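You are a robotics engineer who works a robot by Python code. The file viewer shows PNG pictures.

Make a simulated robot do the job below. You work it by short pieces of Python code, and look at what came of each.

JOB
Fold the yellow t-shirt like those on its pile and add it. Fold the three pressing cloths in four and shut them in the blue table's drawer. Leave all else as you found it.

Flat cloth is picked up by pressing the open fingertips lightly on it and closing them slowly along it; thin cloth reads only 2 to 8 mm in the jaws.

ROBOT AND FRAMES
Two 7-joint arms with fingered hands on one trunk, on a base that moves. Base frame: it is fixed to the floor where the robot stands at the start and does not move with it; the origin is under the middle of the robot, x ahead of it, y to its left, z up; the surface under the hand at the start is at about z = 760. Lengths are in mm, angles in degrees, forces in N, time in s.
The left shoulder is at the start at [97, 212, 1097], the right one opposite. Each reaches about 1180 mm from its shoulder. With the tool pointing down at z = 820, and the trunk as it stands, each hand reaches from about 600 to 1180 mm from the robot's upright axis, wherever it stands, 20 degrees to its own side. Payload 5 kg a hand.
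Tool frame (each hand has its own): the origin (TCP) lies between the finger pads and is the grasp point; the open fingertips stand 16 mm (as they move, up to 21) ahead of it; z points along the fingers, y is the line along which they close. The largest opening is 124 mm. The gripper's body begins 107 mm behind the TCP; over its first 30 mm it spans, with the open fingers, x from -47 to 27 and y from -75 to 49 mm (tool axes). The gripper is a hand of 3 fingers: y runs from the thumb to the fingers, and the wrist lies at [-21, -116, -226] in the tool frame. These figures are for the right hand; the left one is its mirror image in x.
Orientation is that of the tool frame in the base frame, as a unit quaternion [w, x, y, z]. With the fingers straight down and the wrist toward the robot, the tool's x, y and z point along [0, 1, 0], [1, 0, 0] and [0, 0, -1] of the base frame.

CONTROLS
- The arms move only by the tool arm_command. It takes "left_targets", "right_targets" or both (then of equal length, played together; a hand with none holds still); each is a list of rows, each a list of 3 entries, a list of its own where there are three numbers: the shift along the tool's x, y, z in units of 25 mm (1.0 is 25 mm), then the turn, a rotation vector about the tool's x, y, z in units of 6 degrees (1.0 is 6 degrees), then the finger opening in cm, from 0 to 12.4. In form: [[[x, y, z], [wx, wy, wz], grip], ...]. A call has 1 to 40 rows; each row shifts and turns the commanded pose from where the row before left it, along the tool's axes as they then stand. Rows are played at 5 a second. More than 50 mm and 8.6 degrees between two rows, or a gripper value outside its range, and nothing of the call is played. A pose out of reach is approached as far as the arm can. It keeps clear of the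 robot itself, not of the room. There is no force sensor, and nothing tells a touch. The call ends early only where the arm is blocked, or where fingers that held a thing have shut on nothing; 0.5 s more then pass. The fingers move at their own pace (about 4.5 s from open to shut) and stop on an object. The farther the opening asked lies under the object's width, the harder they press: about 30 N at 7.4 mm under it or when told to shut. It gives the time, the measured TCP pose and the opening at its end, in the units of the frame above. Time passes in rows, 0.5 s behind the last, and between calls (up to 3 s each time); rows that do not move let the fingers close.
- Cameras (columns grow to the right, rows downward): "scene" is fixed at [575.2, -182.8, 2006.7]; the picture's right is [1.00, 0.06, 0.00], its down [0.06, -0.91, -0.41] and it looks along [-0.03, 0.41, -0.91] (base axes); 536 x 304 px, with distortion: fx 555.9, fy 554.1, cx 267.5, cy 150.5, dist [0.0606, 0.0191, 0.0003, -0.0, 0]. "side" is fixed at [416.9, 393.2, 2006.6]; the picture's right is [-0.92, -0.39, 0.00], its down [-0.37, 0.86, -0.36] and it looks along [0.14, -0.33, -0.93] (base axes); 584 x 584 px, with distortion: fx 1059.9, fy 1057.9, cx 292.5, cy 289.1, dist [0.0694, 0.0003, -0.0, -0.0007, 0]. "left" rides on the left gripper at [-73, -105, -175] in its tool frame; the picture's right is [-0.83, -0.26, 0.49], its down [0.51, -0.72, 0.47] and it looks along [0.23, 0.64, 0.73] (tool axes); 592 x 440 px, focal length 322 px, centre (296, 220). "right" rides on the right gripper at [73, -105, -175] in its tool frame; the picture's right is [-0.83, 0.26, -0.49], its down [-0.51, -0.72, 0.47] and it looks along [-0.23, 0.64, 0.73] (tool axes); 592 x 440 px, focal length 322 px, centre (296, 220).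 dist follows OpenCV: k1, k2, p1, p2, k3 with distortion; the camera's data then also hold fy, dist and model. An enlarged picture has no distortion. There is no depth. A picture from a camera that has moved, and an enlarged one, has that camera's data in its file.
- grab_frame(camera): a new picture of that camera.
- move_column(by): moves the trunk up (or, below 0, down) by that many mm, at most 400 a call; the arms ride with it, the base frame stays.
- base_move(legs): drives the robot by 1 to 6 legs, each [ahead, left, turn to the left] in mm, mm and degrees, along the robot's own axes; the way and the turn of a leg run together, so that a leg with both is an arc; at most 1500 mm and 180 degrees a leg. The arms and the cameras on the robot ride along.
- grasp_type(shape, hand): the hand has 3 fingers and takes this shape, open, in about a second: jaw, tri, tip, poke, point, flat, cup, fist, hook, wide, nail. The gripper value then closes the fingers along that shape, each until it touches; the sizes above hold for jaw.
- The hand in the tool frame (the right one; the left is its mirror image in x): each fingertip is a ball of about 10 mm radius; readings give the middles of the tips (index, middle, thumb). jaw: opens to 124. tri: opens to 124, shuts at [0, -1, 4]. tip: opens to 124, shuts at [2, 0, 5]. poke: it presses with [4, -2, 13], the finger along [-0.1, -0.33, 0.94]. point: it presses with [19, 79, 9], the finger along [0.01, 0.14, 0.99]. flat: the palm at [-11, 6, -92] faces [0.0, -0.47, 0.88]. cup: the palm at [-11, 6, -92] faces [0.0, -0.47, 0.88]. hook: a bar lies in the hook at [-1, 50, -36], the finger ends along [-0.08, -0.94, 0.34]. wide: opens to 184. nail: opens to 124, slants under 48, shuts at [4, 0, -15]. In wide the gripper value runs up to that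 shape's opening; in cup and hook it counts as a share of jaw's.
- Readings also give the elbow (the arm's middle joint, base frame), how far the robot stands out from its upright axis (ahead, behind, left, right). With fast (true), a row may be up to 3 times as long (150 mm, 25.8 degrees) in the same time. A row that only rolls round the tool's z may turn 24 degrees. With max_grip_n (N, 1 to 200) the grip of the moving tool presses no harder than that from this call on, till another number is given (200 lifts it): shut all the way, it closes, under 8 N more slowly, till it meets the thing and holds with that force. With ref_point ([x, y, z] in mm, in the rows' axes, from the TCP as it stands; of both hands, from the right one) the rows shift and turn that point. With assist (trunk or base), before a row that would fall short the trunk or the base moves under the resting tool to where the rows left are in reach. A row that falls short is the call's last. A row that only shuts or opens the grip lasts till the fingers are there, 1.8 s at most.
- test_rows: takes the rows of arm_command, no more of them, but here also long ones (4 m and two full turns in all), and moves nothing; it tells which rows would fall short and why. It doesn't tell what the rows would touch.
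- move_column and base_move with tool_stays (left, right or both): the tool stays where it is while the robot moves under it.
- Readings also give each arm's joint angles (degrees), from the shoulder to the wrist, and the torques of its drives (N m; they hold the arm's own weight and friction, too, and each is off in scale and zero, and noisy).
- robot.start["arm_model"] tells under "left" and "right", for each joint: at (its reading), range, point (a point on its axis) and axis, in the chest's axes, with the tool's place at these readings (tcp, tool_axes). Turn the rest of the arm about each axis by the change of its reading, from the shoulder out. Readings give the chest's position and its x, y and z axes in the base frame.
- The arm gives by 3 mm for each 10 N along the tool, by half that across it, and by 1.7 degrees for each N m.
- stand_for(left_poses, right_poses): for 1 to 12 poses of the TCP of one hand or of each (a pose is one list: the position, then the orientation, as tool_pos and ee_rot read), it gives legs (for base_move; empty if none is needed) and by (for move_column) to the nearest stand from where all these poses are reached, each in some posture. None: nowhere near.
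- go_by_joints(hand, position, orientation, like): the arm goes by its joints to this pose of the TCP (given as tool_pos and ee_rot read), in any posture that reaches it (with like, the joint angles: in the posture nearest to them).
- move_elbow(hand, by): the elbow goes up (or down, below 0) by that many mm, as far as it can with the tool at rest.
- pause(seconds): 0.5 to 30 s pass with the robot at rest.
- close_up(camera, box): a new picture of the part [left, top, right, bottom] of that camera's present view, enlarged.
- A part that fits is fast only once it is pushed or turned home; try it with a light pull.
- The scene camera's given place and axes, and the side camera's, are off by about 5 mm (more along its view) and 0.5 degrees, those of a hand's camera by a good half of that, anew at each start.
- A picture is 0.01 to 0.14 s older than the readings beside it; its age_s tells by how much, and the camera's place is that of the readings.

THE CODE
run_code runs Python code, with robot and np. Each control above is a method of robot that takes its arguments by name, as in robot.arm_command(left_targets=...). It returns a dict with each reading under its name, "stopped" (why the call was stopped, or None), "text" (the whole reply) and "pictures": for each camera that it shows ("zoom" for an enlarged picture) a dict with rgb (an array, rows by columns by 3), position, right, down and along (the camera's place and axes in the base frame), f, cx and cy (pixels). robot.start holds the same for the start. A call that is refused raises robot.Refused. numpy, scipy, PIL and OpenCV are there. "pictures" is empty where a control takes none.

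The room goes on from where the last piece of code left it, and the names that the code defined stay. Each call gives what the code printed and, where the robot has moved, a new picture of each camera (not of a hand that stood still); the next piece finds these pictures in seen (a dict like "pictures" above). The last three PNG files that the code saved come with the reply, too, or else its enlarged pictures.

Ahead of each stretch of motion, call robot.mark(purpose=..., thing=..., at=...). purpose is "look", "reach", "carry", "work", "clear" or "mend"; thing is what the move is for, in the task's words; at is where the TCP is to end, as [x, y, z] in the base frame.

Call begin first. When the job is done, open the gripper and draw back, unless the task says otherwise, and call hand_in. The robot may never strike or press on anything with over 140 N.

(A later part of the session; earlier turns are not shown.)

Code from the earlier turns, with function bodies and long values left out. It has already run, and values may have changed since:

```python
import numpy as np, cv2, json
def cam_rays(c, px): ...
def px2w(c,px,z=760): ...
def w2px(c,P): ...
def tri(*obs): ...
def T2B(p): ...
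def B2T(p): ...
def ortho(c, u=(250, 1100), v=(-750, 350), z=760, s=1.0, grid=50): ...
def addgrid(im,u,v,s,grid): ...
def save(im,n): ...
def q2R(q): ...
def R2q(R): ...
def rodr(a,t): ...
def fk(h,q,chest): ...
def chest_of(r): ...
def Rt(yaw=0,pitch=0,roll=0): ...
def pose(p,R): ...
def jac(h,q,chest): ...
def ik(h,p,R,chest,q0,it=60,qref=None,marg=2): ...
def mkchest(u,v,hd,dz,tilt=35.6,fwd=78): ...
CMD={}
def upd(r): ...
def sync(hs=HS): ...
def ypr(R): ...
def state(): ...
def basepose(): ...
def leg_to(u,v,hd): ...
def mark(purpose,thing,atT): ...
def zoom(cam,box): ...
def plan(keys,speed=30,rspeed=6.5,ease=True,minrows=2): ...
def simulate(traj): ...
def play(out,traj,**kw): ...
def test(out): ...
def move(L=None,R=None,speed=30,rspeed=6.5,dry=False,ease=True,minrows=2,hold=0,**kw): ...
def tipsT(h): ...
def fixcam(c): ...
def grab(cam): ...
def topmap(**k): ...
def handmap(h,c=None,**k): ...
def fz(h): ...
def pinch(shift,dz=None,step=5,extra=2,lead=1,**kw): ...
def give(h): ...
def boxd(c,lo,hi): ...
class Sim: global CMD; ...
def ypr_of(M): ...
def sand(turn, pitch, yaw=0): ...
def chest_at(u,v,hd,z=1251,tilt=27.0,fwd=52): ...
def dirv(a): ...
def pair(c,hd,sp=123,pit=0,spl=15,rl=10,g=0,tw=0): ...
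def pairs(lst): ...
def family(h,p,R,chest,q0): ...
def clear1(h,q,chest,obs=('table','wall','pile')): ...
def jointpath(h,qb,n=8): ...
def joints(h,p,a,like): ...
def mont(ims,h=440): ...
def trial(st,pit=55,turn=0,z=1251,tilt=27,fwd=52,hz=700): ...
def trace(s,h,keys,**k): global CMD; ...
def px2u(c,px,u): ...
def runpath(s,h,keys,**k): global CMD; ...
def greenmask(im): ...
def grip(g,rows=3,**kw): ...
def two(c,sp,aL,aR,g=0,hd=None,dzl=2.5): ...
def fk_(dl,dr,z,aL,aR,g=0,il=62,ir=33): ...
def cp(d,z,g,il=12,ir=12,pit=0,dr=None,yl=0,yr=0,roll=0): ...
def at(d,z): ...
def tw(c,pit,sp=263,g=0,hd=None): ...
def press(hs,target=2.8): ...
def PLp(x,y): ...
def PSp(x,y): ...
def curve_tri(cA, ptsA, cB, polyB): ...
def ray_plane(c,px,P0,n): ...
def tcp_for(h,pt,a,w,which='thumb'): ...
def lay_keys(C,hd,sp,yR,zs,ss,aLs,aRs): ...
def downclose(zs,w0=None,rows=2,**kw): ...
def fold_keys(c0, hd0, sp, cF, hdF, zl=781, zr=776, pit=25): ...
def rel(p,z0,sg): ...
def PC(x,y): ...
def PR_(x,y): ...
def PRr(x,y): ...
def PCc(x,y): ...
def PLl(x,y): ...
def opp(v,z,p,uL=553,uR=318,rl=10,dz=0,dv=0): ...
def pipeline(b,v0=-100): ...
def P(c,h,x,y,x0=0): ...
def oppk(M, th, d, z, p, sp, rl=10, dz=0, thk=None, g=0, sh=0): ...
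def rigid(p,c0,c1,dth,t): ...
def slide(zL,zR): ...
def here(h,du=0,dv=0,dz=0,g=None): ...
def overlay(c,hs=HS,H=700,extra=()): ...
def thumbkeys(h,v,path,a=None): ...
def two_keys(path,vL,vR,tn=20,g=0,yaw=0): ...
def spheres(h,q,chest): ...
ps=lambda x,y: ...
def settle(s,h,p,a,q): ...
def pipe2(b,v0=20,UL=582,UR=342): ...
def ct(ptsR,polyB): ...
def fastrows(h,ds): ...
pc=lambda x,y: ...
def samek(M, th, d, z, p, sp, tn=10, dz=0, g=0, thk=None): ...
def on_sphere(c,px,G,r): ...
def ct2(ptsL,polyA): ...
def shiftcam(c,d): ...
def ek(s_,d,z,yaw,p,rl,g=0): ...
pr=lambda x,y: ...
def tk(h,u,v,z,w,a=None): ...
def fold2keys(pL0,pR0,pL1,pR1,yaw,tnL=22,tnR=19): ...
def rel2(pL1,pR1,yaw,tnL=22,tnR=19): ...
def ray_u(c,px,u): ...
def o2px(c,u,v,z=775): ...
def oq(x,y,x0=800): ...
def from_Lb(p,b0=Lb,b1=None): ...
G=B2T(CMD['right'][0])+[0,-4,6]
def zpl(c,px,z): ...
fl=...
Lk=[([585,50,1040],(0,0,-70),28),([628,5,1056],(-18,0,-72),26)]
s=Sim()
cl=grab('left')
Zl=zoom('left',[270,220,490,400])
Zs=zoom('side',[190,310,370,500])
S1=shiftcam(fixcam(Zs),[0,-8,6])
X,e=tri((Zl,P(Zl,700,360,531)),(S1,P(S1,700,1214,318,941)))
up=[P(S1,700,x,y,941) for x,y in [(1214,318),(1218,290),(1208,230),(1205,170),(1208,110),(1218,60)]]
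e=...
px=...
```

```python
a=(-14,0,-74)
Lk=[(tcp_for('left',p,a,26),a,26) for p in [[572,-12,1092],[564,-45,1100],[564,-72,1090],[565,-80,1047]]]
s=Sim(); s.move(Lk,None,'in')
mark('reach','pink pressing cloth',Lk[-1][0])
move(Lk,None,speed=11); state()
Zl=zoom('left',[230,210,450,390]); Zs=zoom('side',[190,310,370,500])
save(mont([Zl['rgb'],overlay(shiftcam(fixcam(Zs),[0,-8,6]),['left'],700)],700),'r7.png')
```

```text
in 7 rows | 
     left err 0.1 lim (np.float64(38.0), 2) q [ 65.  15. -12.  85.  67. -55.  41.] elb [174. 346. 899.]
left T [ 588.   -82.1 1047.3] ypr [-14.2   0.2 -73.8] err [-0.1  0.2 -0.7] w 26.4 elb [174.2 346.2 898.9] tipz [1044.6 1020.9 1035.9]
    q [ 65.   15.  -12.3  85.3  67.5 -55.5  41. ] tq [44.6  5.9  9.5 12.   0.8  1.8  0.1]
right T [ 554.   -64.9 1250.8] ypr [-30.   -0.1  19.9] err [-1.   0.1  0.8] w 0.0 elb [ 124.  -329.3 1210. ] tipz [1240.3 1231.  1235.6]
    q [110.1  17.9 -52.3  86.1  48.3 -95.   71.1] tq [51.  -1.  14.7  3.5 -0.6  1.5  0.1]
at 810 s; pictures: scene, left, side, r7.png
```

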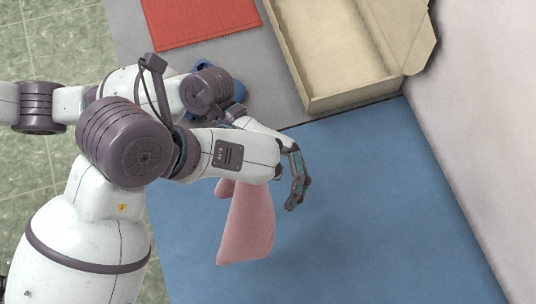

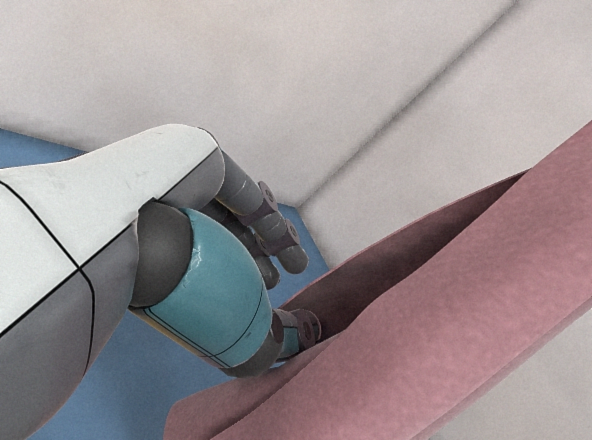

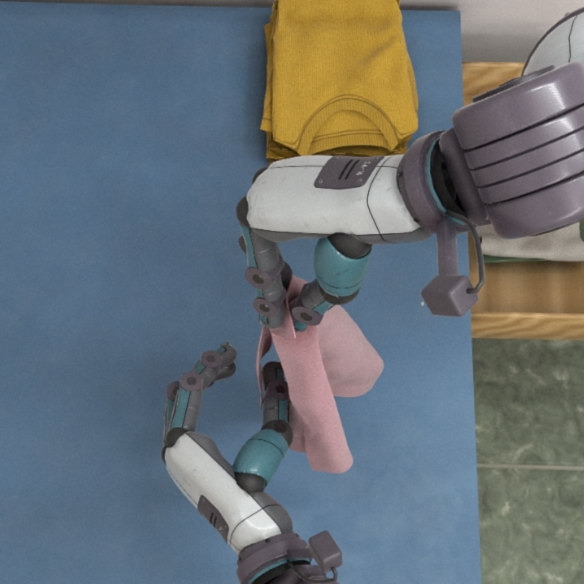

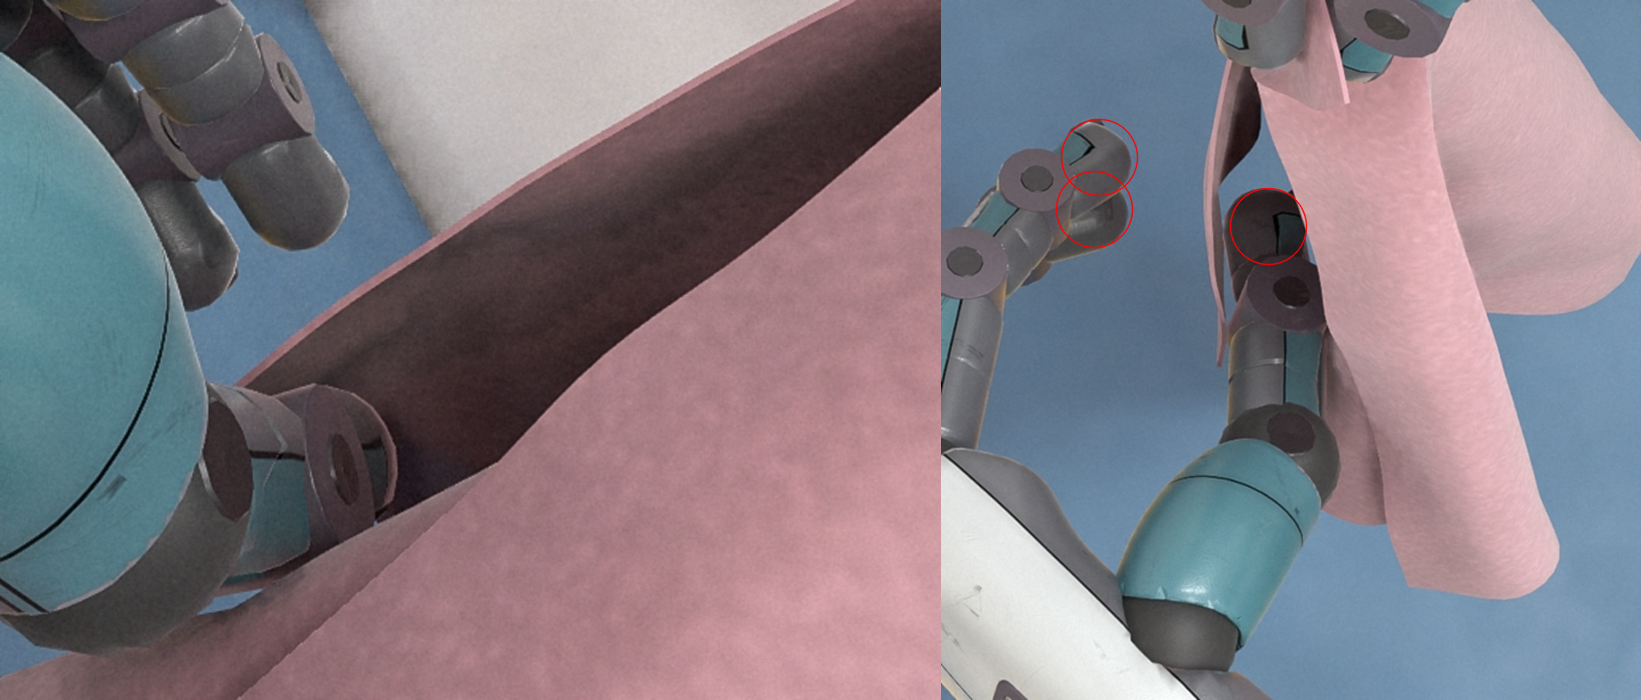

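```python
Zl=zoom('left',[230,210,450,390]); Zs=zoom('side',[220,330,320,430]); S1=shiftcam(fixcam(Zs),[0,-8,6])
save(mont([Zl['rgb'],overlay(S1,['left'],700,extra=[[577,-61,1026]])],700),'r7.png')
```

```text
at 810 s; pictures: r7.png
```

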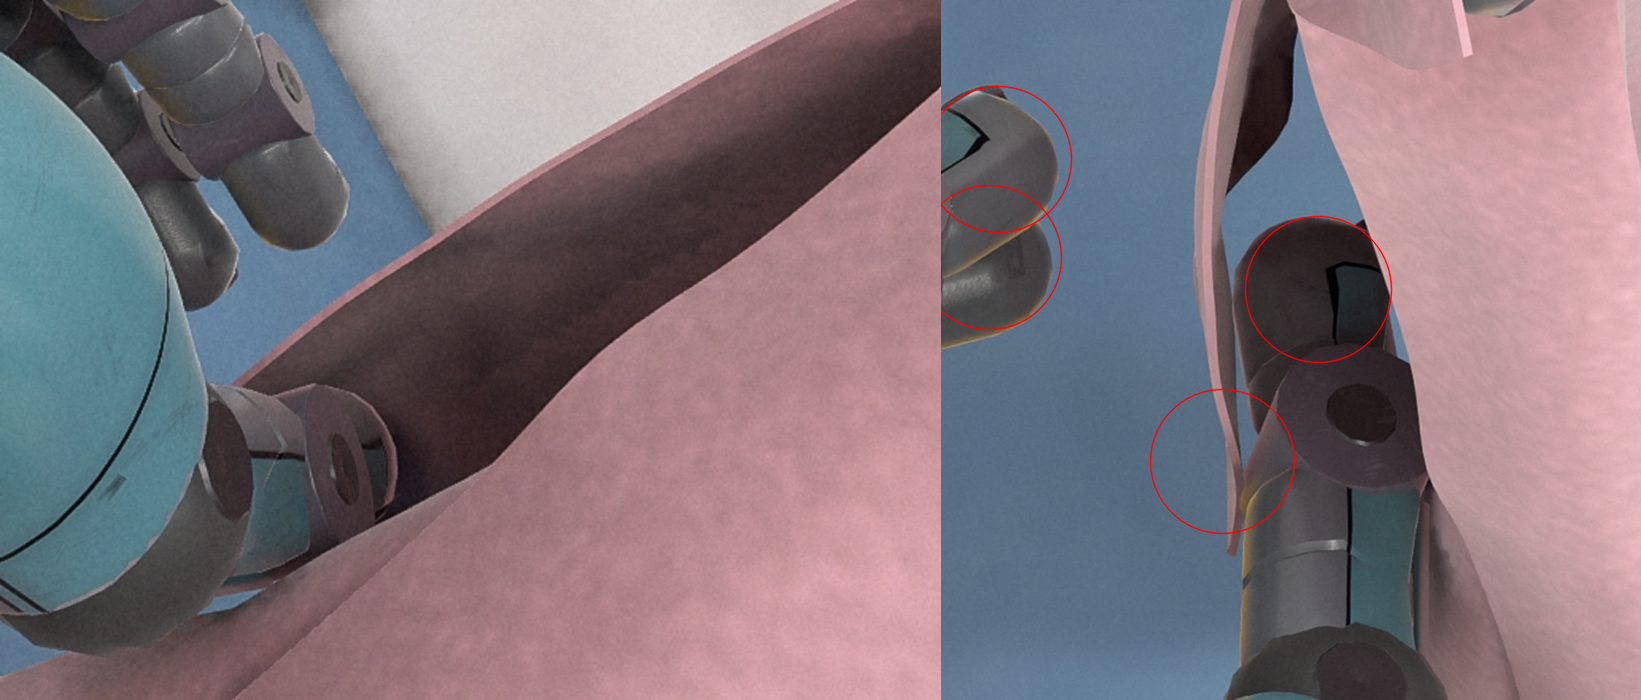

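```python
p0,a0,g0=here('left')
mark('reach','pink pressing cloth',list(np.array(p0)+[-8,14,0]))
move([(list(np.array(p0)+[0,12,0]),a0,22),(list(np.array(p0)+[-8,14,0]),a0,0)],None,speed=[5,2.5],hold=2,max_grip_n=20); state()
Zl=zoom('left',[230,210,450,390]); Zs=zoom('side',[220,330,320,430]); S1=shiftcam(fixcam(Zs),[0,-8,6])
save(mont([Zl['rgb'],overlay(S1,['left'],700)],700),'r7.png')
```

```text
left T [ 580.4  -67.6 1048.1] ypr [-14.2   0.2 -73.8] err [0.3 0.7 0.1] w 0.0 elb [168.9 356.9 895.1] tipz [1041.8 1022.8 1034.4]
    q [ 63.8  16.1 -11.6  87.4  67.9 -56.1  41.6] tq [43.6  5.6  9.7 11.6  0.8  1.7 -0.1]
right T [ 554.1  -64.9 1250.7] ypr [-30.   -0.1  19.9] err [-0.9  0.1  0.7] w 0.0 elb [ 124.  -329.3 1210. ] tipz [1240.2 1230.9 1235.5]
    q [110.1  17.9 -52.3  86.1  48.3 -95.   71.1] tq [51.1 -0.6 14.5  2.9 -0.6  1.5  0.1]
at 813 s; pictures: scene, left, side, r7.png
```

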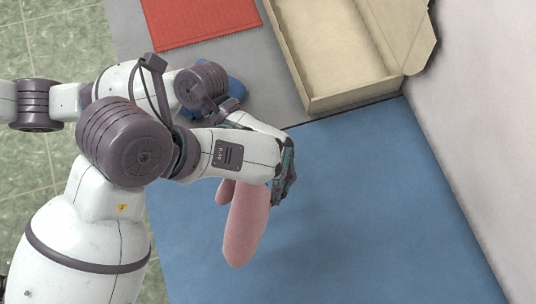

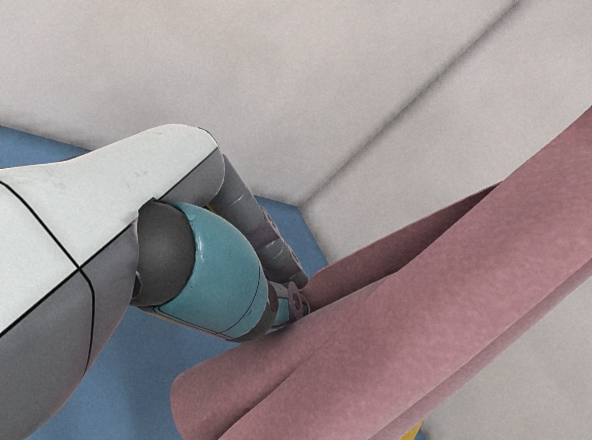

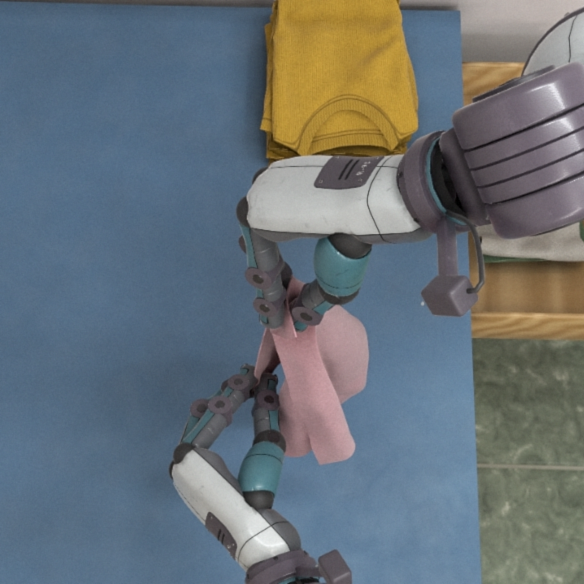

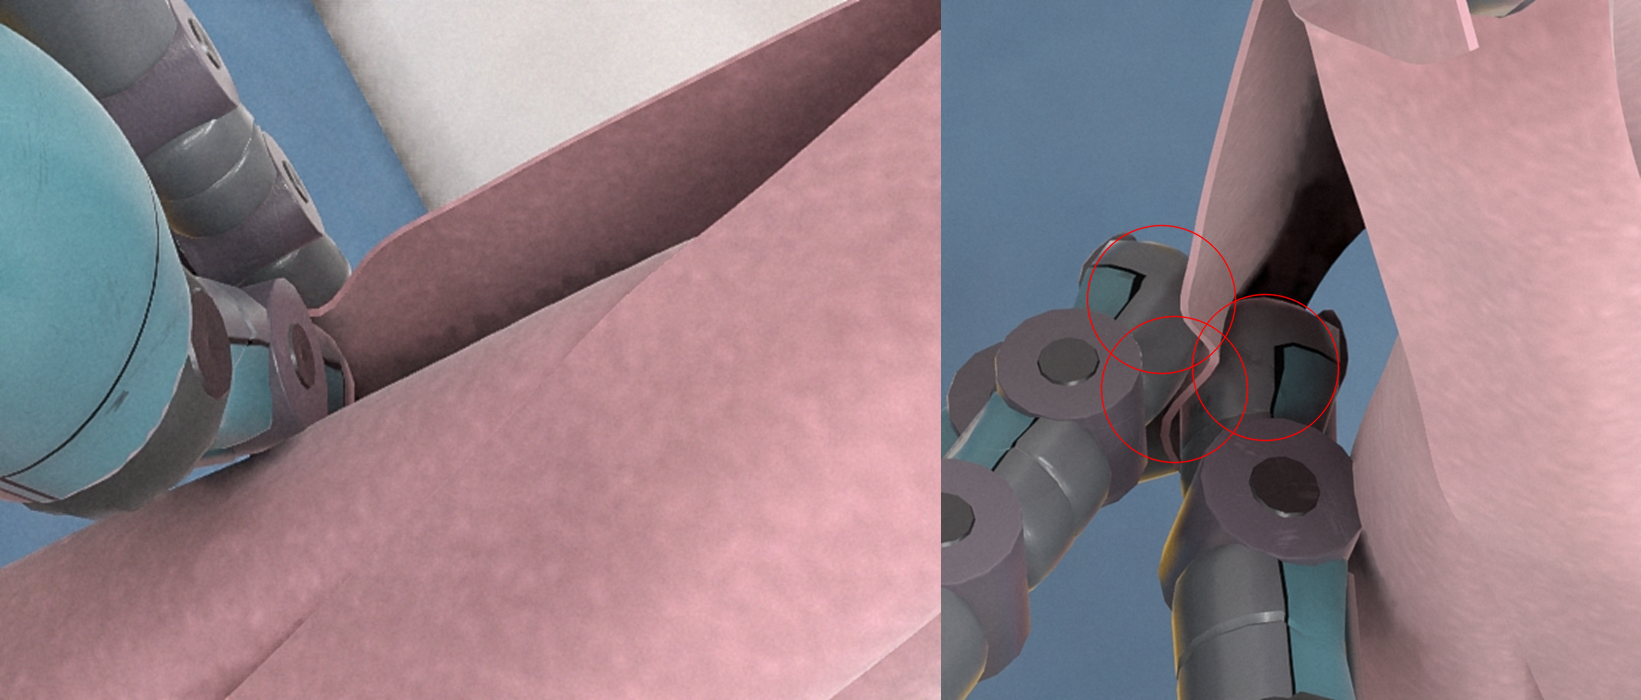

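```python
p0,a0,g0=here('left'); yv=np.array([np.cos(np.radians(a0[0])),np.sin(np.radians(a0[0])),0]); d=np.array([0,-12,-2])
mark('mend','pink pressing cloth',list(np.array(p0)+d))
move([(list(np.array(p0)+7*yv),a0,14),(list(np.array(p0)+7*yv+d),a0,14),(list(np.array(p0)+d),a0,0)],None,speed=[2,5,2],hold=2,max_grip_n=20); state()
Zl=zoom('left',[230,210,450,390]); Zs=zoom('side',[220,320,320,420]); S1=shiftcam(fixcam(Zs),[0,-8,6])
save(mont([Zl['rgb'],overlay(S1,['left'],700)],700),'r7.png')
```

```text
left T [ 580.3  -79.7 1046.2] ypr [-14.2   0.2 -73.8] err [0.2 0.6 0.2] w 0.0 elb [168.9 349.2 895. ] tipz [1050.9 1020.8 1035.6]
    q [ 64.1  15.2 -12.2  86.9  67.1 -55.5  41.8] tq [44.4  6.5 10.  11.8  0.7  1.8  0. ]
right T [ 554.   -65.  1250.7] ypr [-30.   -0.1  19.9] err [-1.   0.   0.7] w 0.0 elb [ 124.  -329.3 1210. ] tipz [1240.2 1230.9 1235.5]
    q [110.1  17.9 -52.3  86.1  48.3 -95.   71.1] tq [51.3  0.1 15.1  3.  -0.6  1.6  0.2]
at 818 s; pictures: scene, left, side, r7.png
```

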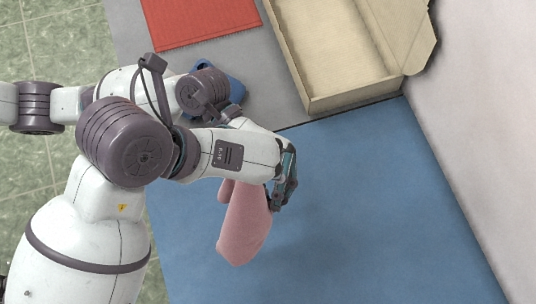

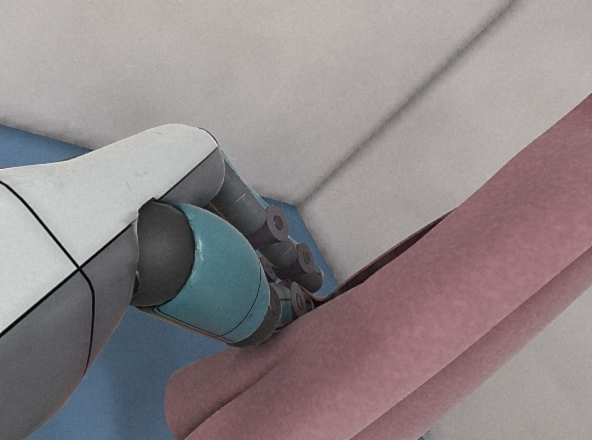

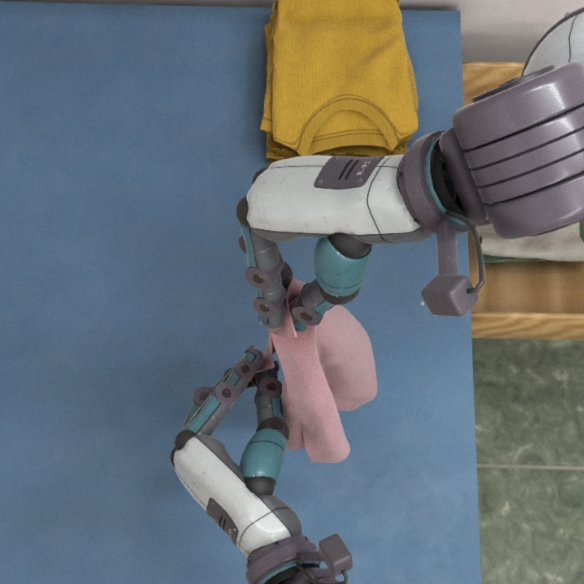

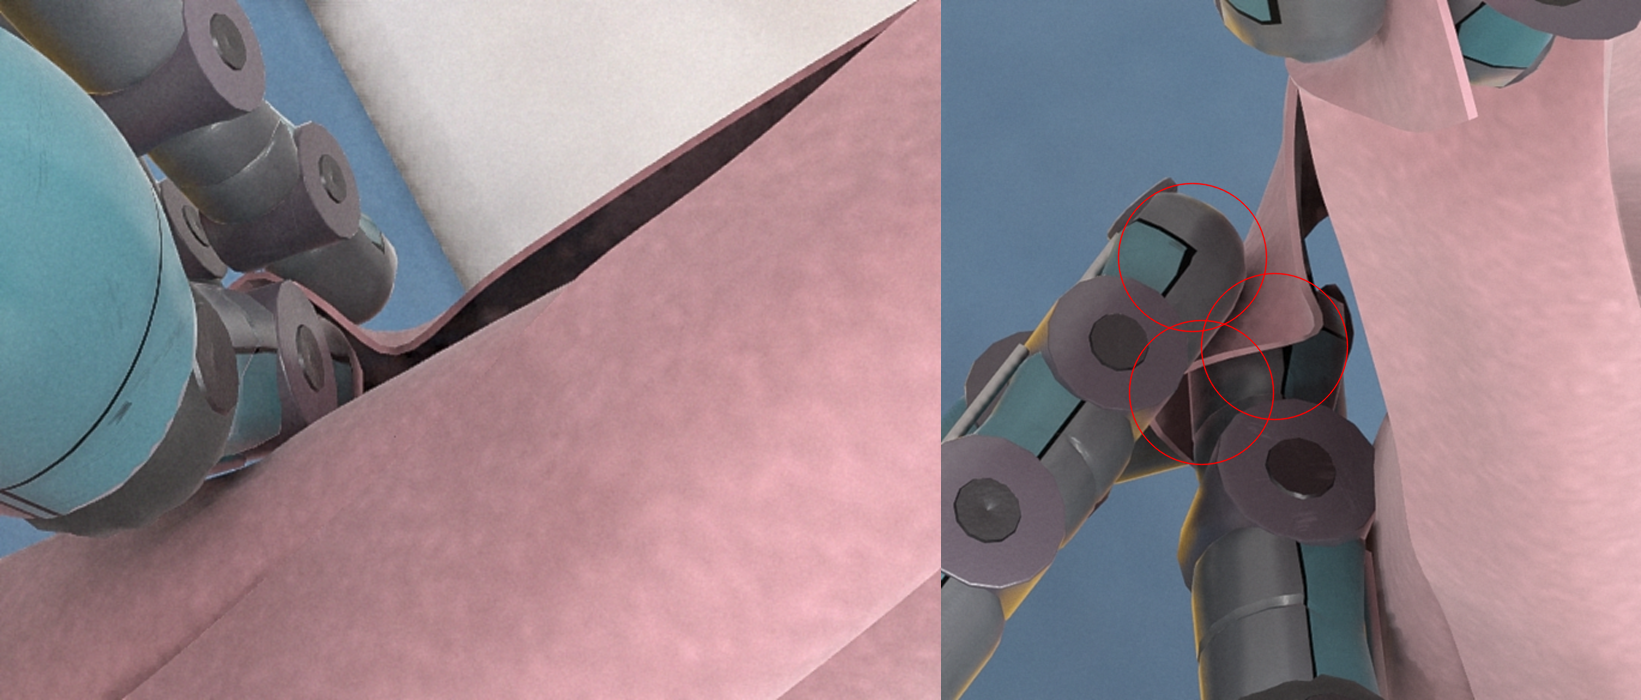

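```python
pL,RL,_=CMD['left']
print([ (RL.T@(T2B(t)-pL)).round(1) for t in tipsT('left')])
ed=[P(S1,700,x,y,941) for x,y in [(1195,462),(1155,425),(1190,372),(1250,352),(1315,330),(1300,240),(1292,150)]]
for p in [(232,287),(265,272),(300,295),(345,335),(390,352),(440,322),(520,260)]:
    res=[]
    dense=np.vstack([np.linspace(ed[i],ed[i+1],20) for i in range(len(ed)-1)])
    T=[tri((Zl,P(Zl,700,*p)),(S1,q)) for q in dense]; es=np.array([t[1][0] for t in T])
    idx=[i for i in range(len(es)) if es[i]<=es[max(0,i-6):i+7].min()]
    print(p,[((RL.T@(T[i][0]-pL)).round(),es[i]) for i in idx[::2] if es[i]<3.5])
Zl2=zoom('left',[255,265,355,340]); save(Zl2['rgb'],'r8.png')
```

```text
[array([-16.7,   3.1,   4.1]), array([14.9,  0.1,  3.2]), array([-0.7, -9.3,  3.8])]
(232, 287) [(array([  4.,   0., -12.]), np.float64(0.0)), (array([ 6.,  3., -8.]), np.float64(0.0))]
(265, 272) [(array([ -6.,  -5., -20.]), np.float64(0.3))]
(300, 295) [(array([ -9.,  -8., -19.]), np.float64(3.4)), (array([-4., -2., -4.]), np.float64(0.1))]
(345, 335) [(array([ -8., -11.,   0.]), np.float64(0.1))]
(390, 352) []
(440, 322) [(array([-18.,  -6.,  21.]), np.float64(0.0))]
(520, 260) []
at 820 s; pictures: r8.png
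```

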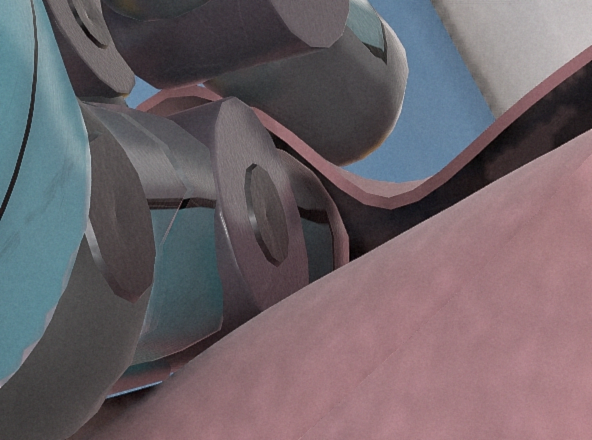

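```python
v0=-20
fL,fR=opp(v0+85,1105,0,608,364)
Lk=[([600,-52,1052],(-35,0,-58),0),([606,8,1076],(-65,0,-32),0),fL]
Rk=[([485,-40,1212],(10,0,10),0),([412,15,1155],(55,0,-3),0),fR]
s=Sim(); s.move(Lk,Rk,'spread')
a,b=opp(v0-182,900,8,608,364); s.move([a],[b],'drag')
```

```text
spread 21 rows | 
     left err 0.3 lim (np.float64(12.0), 6) q [  99.   23.  -32.   56.   80. -103.  -44.] elb [ 307.  358. 1138.]
     right err 0.2 lim (np.float64(21.0), 6) q [ 97.  20. -53. 102.  89. -86. -36.] elb [  95. -340. 1108.]
drag 13 rows | 
     left err 0.1 lim (np.float64(14.0), 6) q [101.  -3. -34.  18.  76. -75. -63.] elb [ 273.  146. 1140.]
     right err 0.2 lim (np.float64(29.0), 6) q [ 83.  41. -53.  96.  87. -82. -64.] elb [ -56. -453. 1047.]
at 820 s; pictures: none, as the robot has not moved
```

```python
v0=0; uL,uR=600,358
fL,fR=opp(v0+85,1105,0,uL,uR)
Lk=[([598,-48,1052],(-35,0,-58),0),([600,20,1076],(-65,0,-32),0),fL]
Rk=[([485,-36,1212],(10,0,10),0),([410,27,1155],(55,0,-3),0),fR]
s=Sim(); s.move(Lk,Rk,'spread'); a,b=opp(v0-182,900,8,uL,uR); s.move([a],[b],'drag')
mark('work','pink pressing cloth',fL[0])
move(Lk,Rk,speed=18,rspeed=5.5); state()
```

```text
spread 21 rows | 
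     left err 0.3 lim (np.float64(12.0), 6) q [  98.   25.  -31.   60.   81. -103.  -43.] elb [ 303.  376. 1128.]
     right err 0.2 lim (np.float64(21.0), 6) q [ 97.  19. -54. 103.  88. -85. -34.] elb [ 101. -331. 1108.]
drag 13 rows | 
     left err 0.1 lim (np.float64(13.0), 6) q [ 95.   2. -35.  32.  75. -77. -56.] elb [ 274.  187. 1094.]
     right err 0.2 lim (np.float64(30.0), 6) q [ 83.  40. -54.  98.  86. -82. -62.] elb [ -54. -450. 1045.]
left T [ 600.4   85.5 1104.6] ypr [-90.1   0.1  -9.9] err [ 0.4  0.5 -0.4] w 0.0 elb [ 302.9  374.6 1126.1] tipz [1091.8 1087.7 1090.3]
    q [  97.8   24.4  -30.    59.7   80.5 -103.9  -42.8] tq [54.9  5.1 12.5  8.1  0.9  0.7  0.1]
right T [ 357.4   85.1 1104.8] ypr [ 90.   -0.2 -10.1] err [-0.6  0.1 -0.2] w 0.0 elb [ 101.4 -332.  1110. ] tipz [1088.2 1092.3 1090.9]
    q [ 97.7  19.2 -54.6 102.8  88.4 -84.9 -33.4] tq [44.4 -1.4 15.   3.1  0.7  1.4  0.2]
at 826 s; pictures: scene, right, left, side
```

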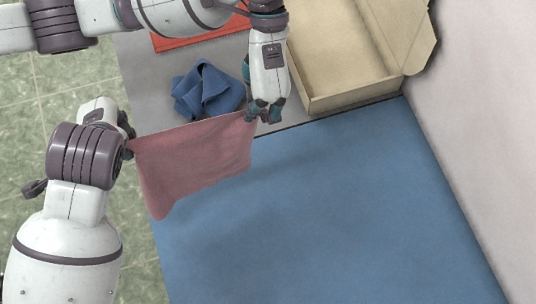

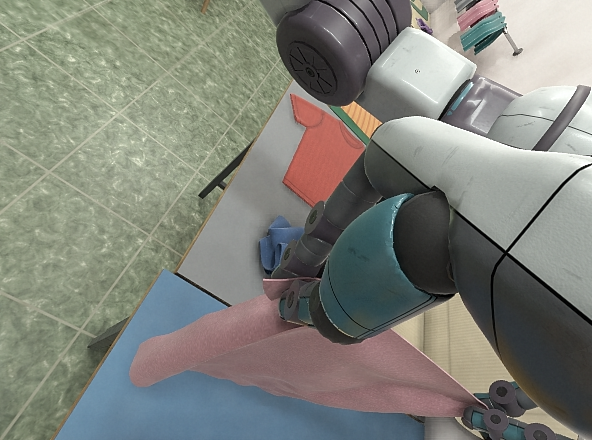

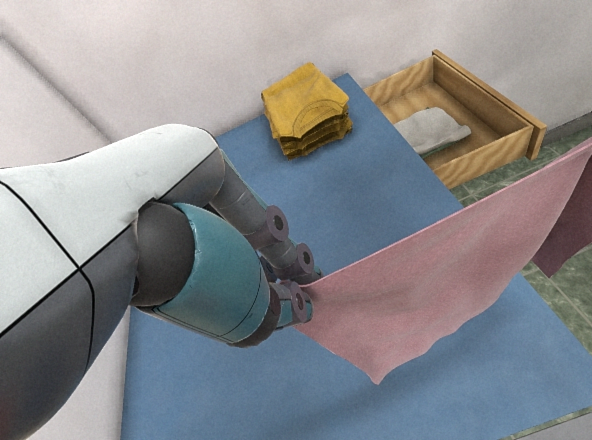

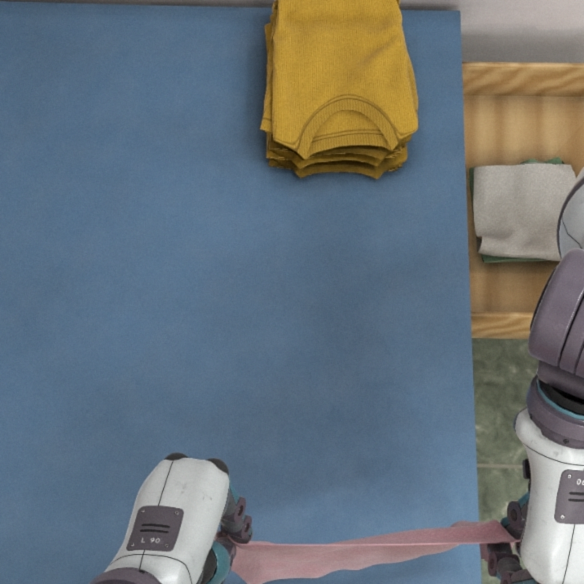

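```python
cl=grab('left');cr=grab('right');Za=zoom('scene',[90,60,330,240])
save(mont([cl['rgb'],cr['rgb']],640),'r2.png'); save(Za['rgb'],'r3.png')
```

```text
at 827 s; pictures: r2.png, r3.png
```

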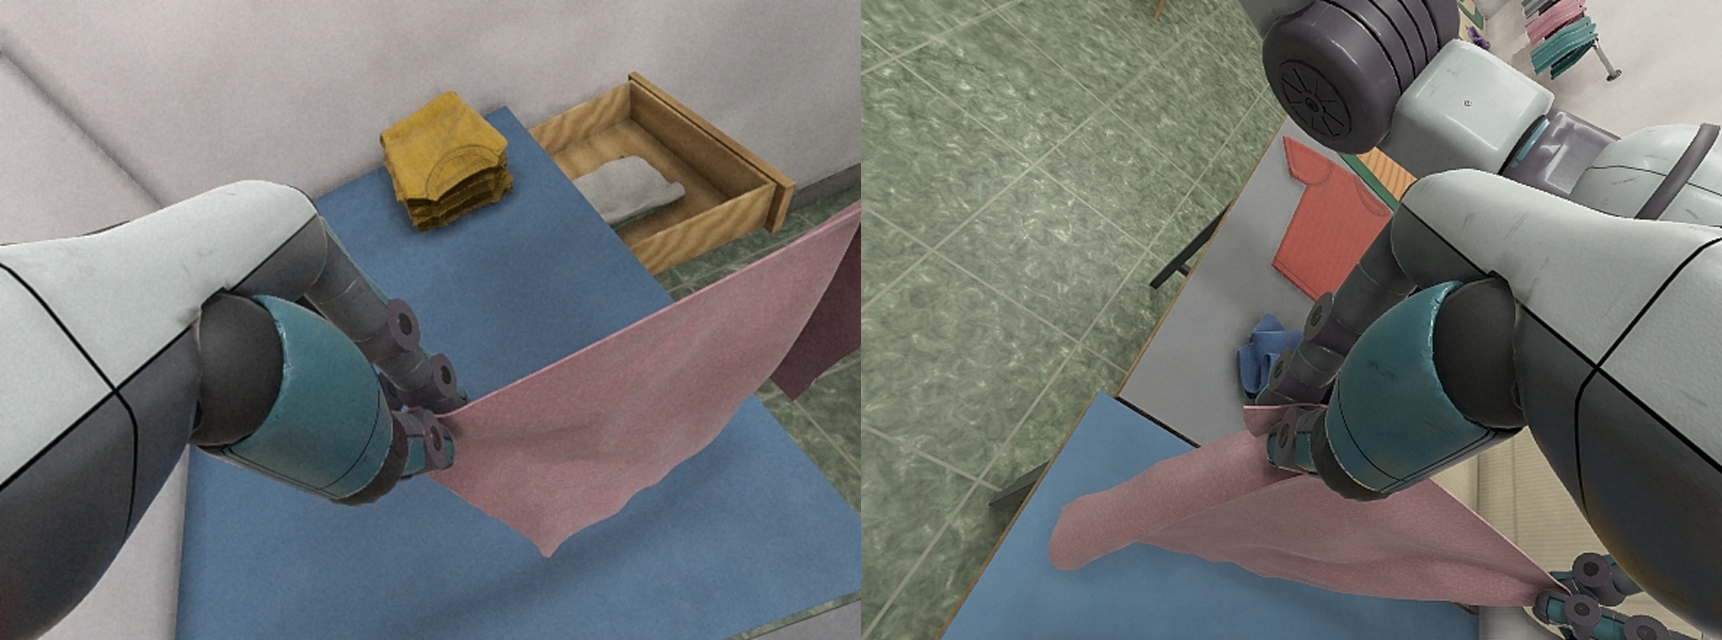

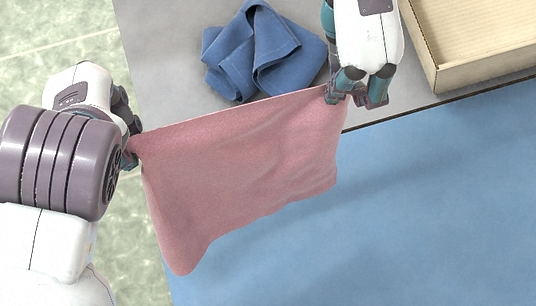

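```python
Zl=zoom('left',[300,120,592,400]); Zr=zoom('right',[110,250,530,440]); Za=zoom('scene',[115,100,275,230])
save(mont([Zl['rgb'],Zr['rgb']],700),'s1.png'); save(mont([Za['rgb']],600),'s2.png')
```

```text
at 827 s; pictures: s1.png, s2.png
```

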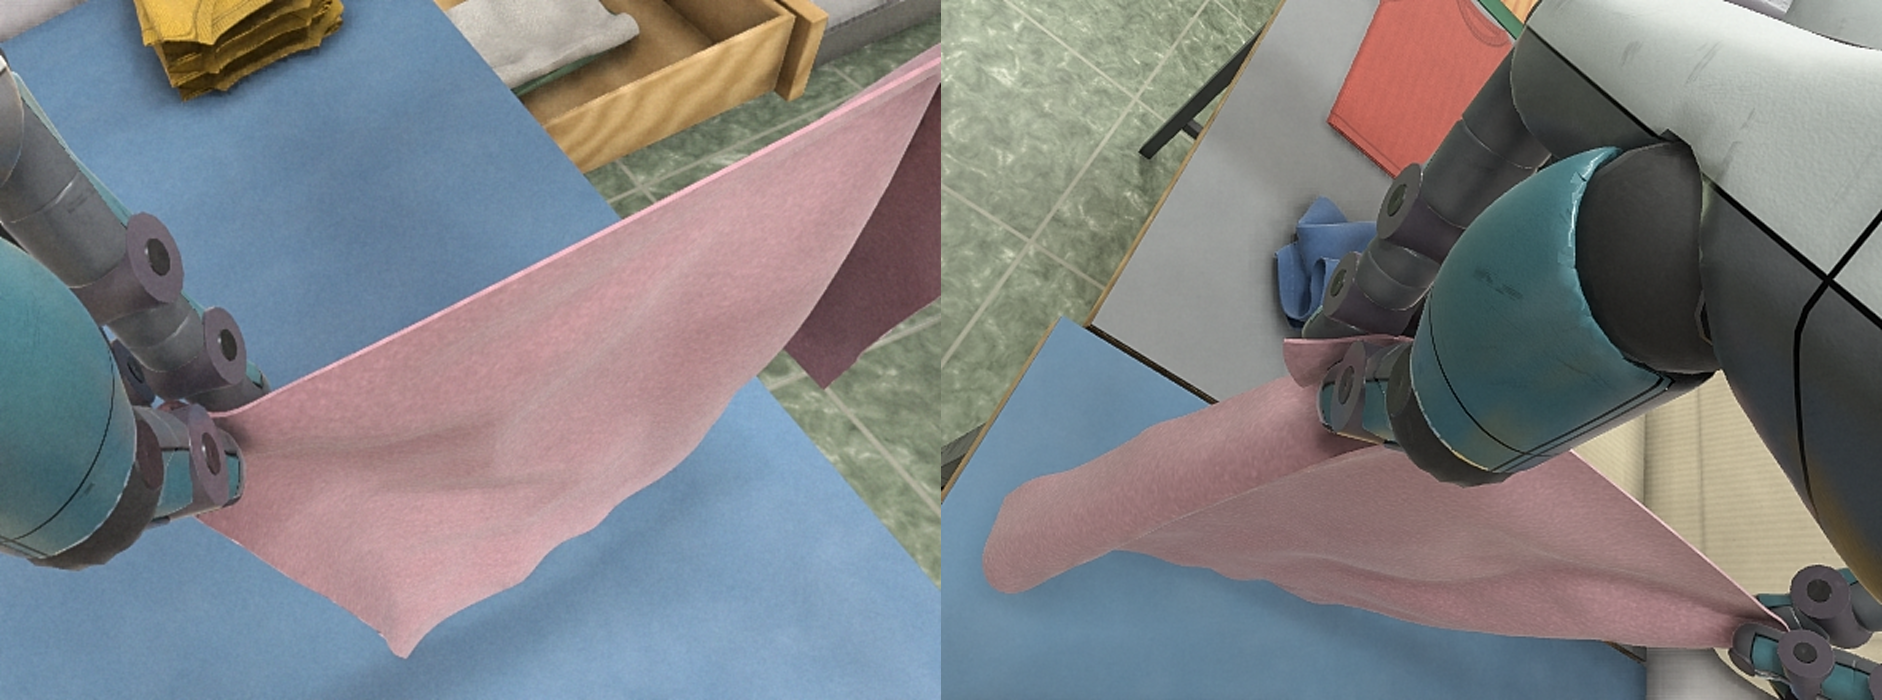

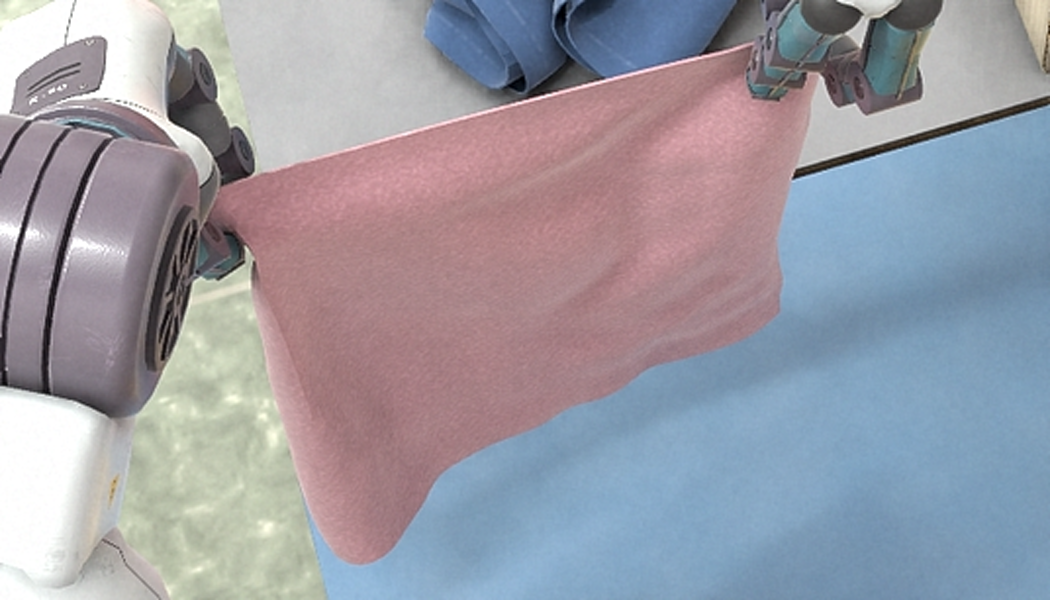

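```python
A1=shiftcam(Za,[0,-8,4])
X,e=tri((Zl,P(Zl,700,404,657)),(A1,P(A1,600,778,312))); print('far corner',B2T(X).round(),e)
lo=[P(A1,600,*p) for p in [(778,312),(740,340),(650,368),(600,398),(520,432),(440,475),(410,525),(385,560),(350,565),(320,535),(290,450)]]
for Xx,e in curve_tri(Zr,[P(Zr,700,x,y,941) for x,y in [(1320,603),(1240,578),(1160,558),(1110,550),(1060,575),(1010,592),(985,560),(1000,500)]],A1,lo): print('lo',Xx.round(),e)
G=B2T(CMD['right'][0])
for r_ in (270,282,295): print('A',r_,on_sphere(Zl,P(Zl,700,826,388),G,r_).round())
for px in [(826,388),(860,360),(938,298),(788,347)]: print(px,[ray_plane(Zl,P(Zl,700,*px),[u,0,0],np.array([1.,0,0]))[0].round() for u in (330,345,360)])
print('top',[ray_plane(Zl,P(Zl,700,*px),[0,85,0],np.array([0,1.,0]))[0].round() for px in [(260,400),(500,283),(750,157),(938,50)]])
```

```text
far corner [590.  99. 797.] [6.4, 6.4]
lo [578.  96. 799.] [0.1, 0.1]
lo [509.  87. 802.] [0.0, 0.0]
lo [453.  78. 799.] [0.0, 0.0]
lo [418.  69. 805.] [0.2, 0.2]
lo [349.  24. 963.] [0.1, 0.1]
lo [371.  27. 830.] [0.0, 0.0]
lo [362.  42. 779.] [0.0, 0.0]
lo [372.  90. 686.] [0.0, 0.0]
A 270 [345.  64. 836.]
A 282 [339.  61. 825.]
A 295 [334.  57. 812.]
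(826, 388) [array([330.,  55., 805.]), array([345.,  64., 837.]), array([360.,  73., 868.])]
(860, 360) [array([330.,  62., 851.]), array([345.,  71., 880.]), array([360.,  79., 908.])]
(938, 298) [array([330.,  74., 929.]), array([345.,  82., 953.]), array([360.,  90., 976.])]
(788, 347) [array([330.,  27., 804.]), array([345.,  38., 836.]), array([360.,  49., 868.])]
top [array([ 583.,   85., 1098.]), array([ 514.,   85., 1103.]), array([ 450.,   85., 1110.]), array([ 407.,   85., 1119.])]
at 827 s; pictures: none, as the robot has not moved
```

```python
ks=[opp(v0+55,1040,3,uL,uR),opp(v0-62,950,6,uL,uR),opp(v0-182,900,8,uL,uR)]
s=Sim(); s.move([k[0] for k in ks],[k[1] for k in ks],'drag')
mark('work','pink pressing cloth',ks[-1][0][0])
move([k[0] for k in ks],[k[1] for k in ks],speed=18); state()
```

```text
drag 14 rows | 
     left err 0.1 lim (np.float64(12.0), 6) q [ 95.   2. -34.  32.  74. -78. -56.] elb [ 274.  187. 1092.]
     right err 0.2 lim (np.float64(30.0), 6) q [ 84.  41. -56.  98.  87. -81. -62.] elb [ -54. -453. 1050.]
left T [ 599.6 -181.7  899.8] ypr [-90.2   7.7  -9.9] err [-0.4  0.3 -0.2] w 0.0 elb [ 274.4  185.8 1091.9] tipz [887.6 883.3 884.3]
    q [ 95.1   1.4 -33.1  31.7  73.6 -77.9 -56.4] tq [57.3  1.   8.1 10.7  1.   0.5  0.3]
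right T [ 358.1 -182.2  900.3] ypr [ 90.1  -8.2 -10.1] err [ 0.1 -0.2  0.3] w 0.0 elb [ -53.9 -452.  1048. ] tipz [883.4 887.5 888. ]
    q [ 83.2  40.7 -55.   98.4  86.6 -81.1 -61.9] tq [41.2  6.4 16.3  5.5  0.8  0.7  0.1]
at 832 s; pictures: scene, right, left, side
```

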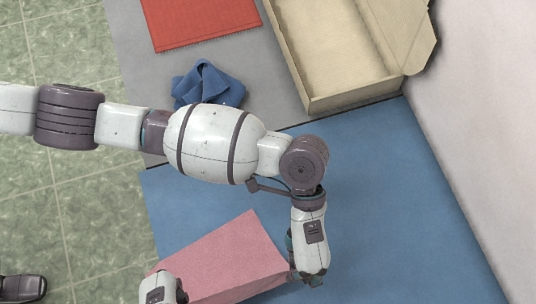

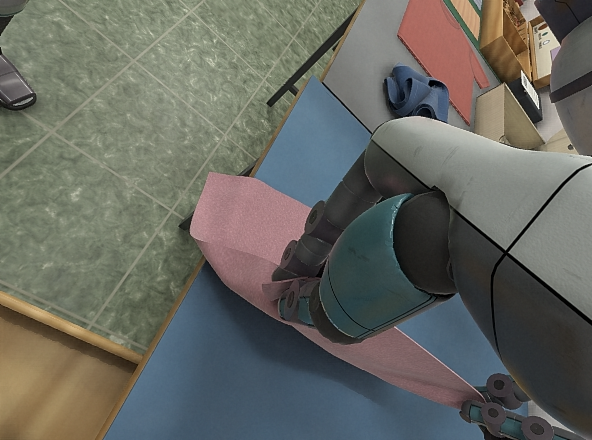

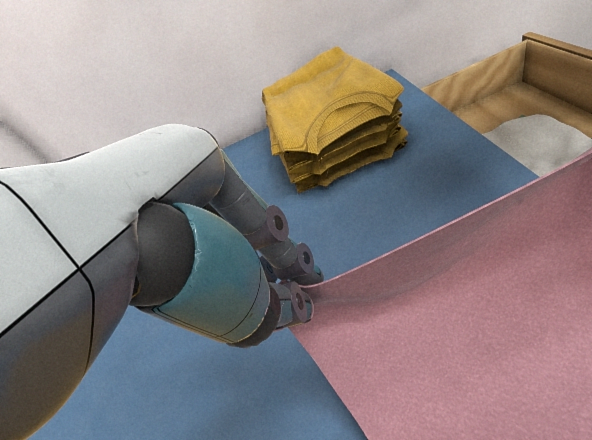

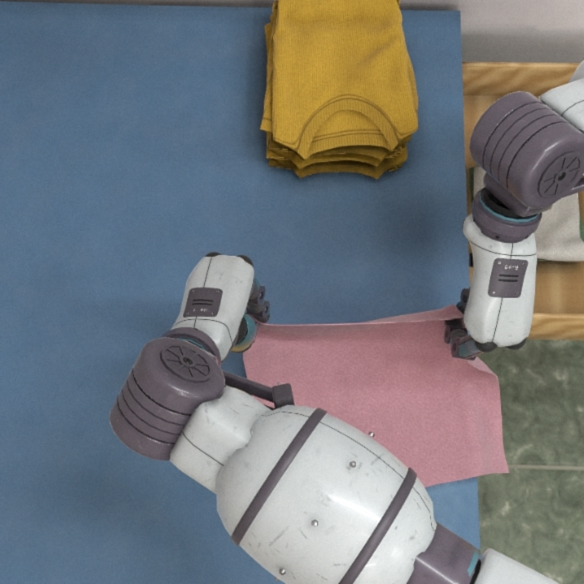

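```python
cl=grab('left');cr=grab('right')
save(topmap(u=(250,700),v=(-250,150),z=763,s=1.8),'s3.png'); save(mont([cl['rgb'],cr['rgb']],640),'r2.png')
```

```text
at 832 s; pictures: s3.png, r2.png
```

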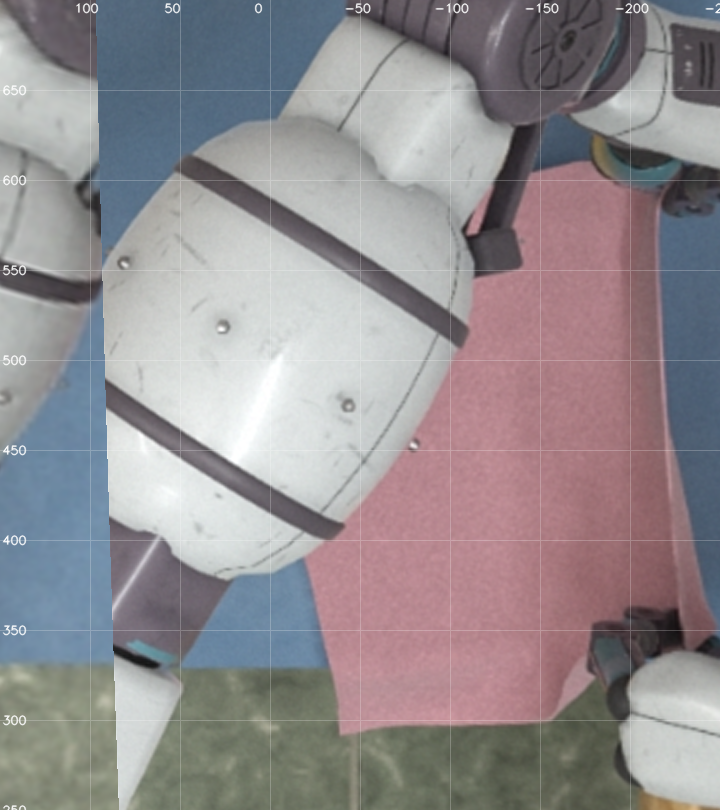

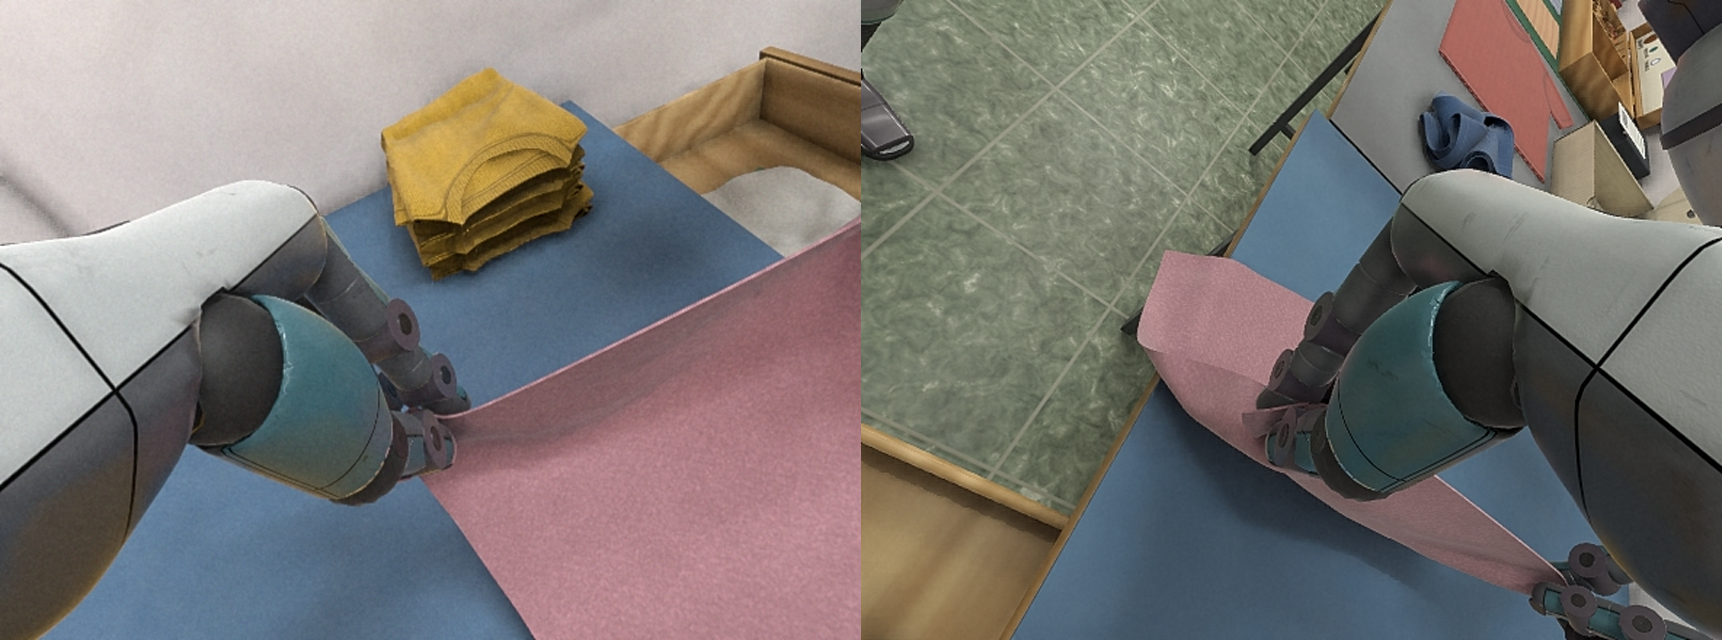

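```python
Za=zoom('scene',[130,190,310,300]); A0=fixcam(Za)
im=ortho(A0,(260,660),(-200,100),764,2.0); Zs=zoom('side',[400,330,560,500]); im2=ortho(fixcam(Zs),(260,660),(-200,100),764,2.0)
save(np.hstack([im,im2]),'s4.png')
X,e=tri((fixcam(grab('side')),(508,473)),(shiftcam(cr,[0,4,0]),P(cr,640,1165,251,861))); print(B2T(X).round(),e)
```

```text
[287. -44. 735.] [0.2, 0.2]
at 832 s; pictures: s4.png
```

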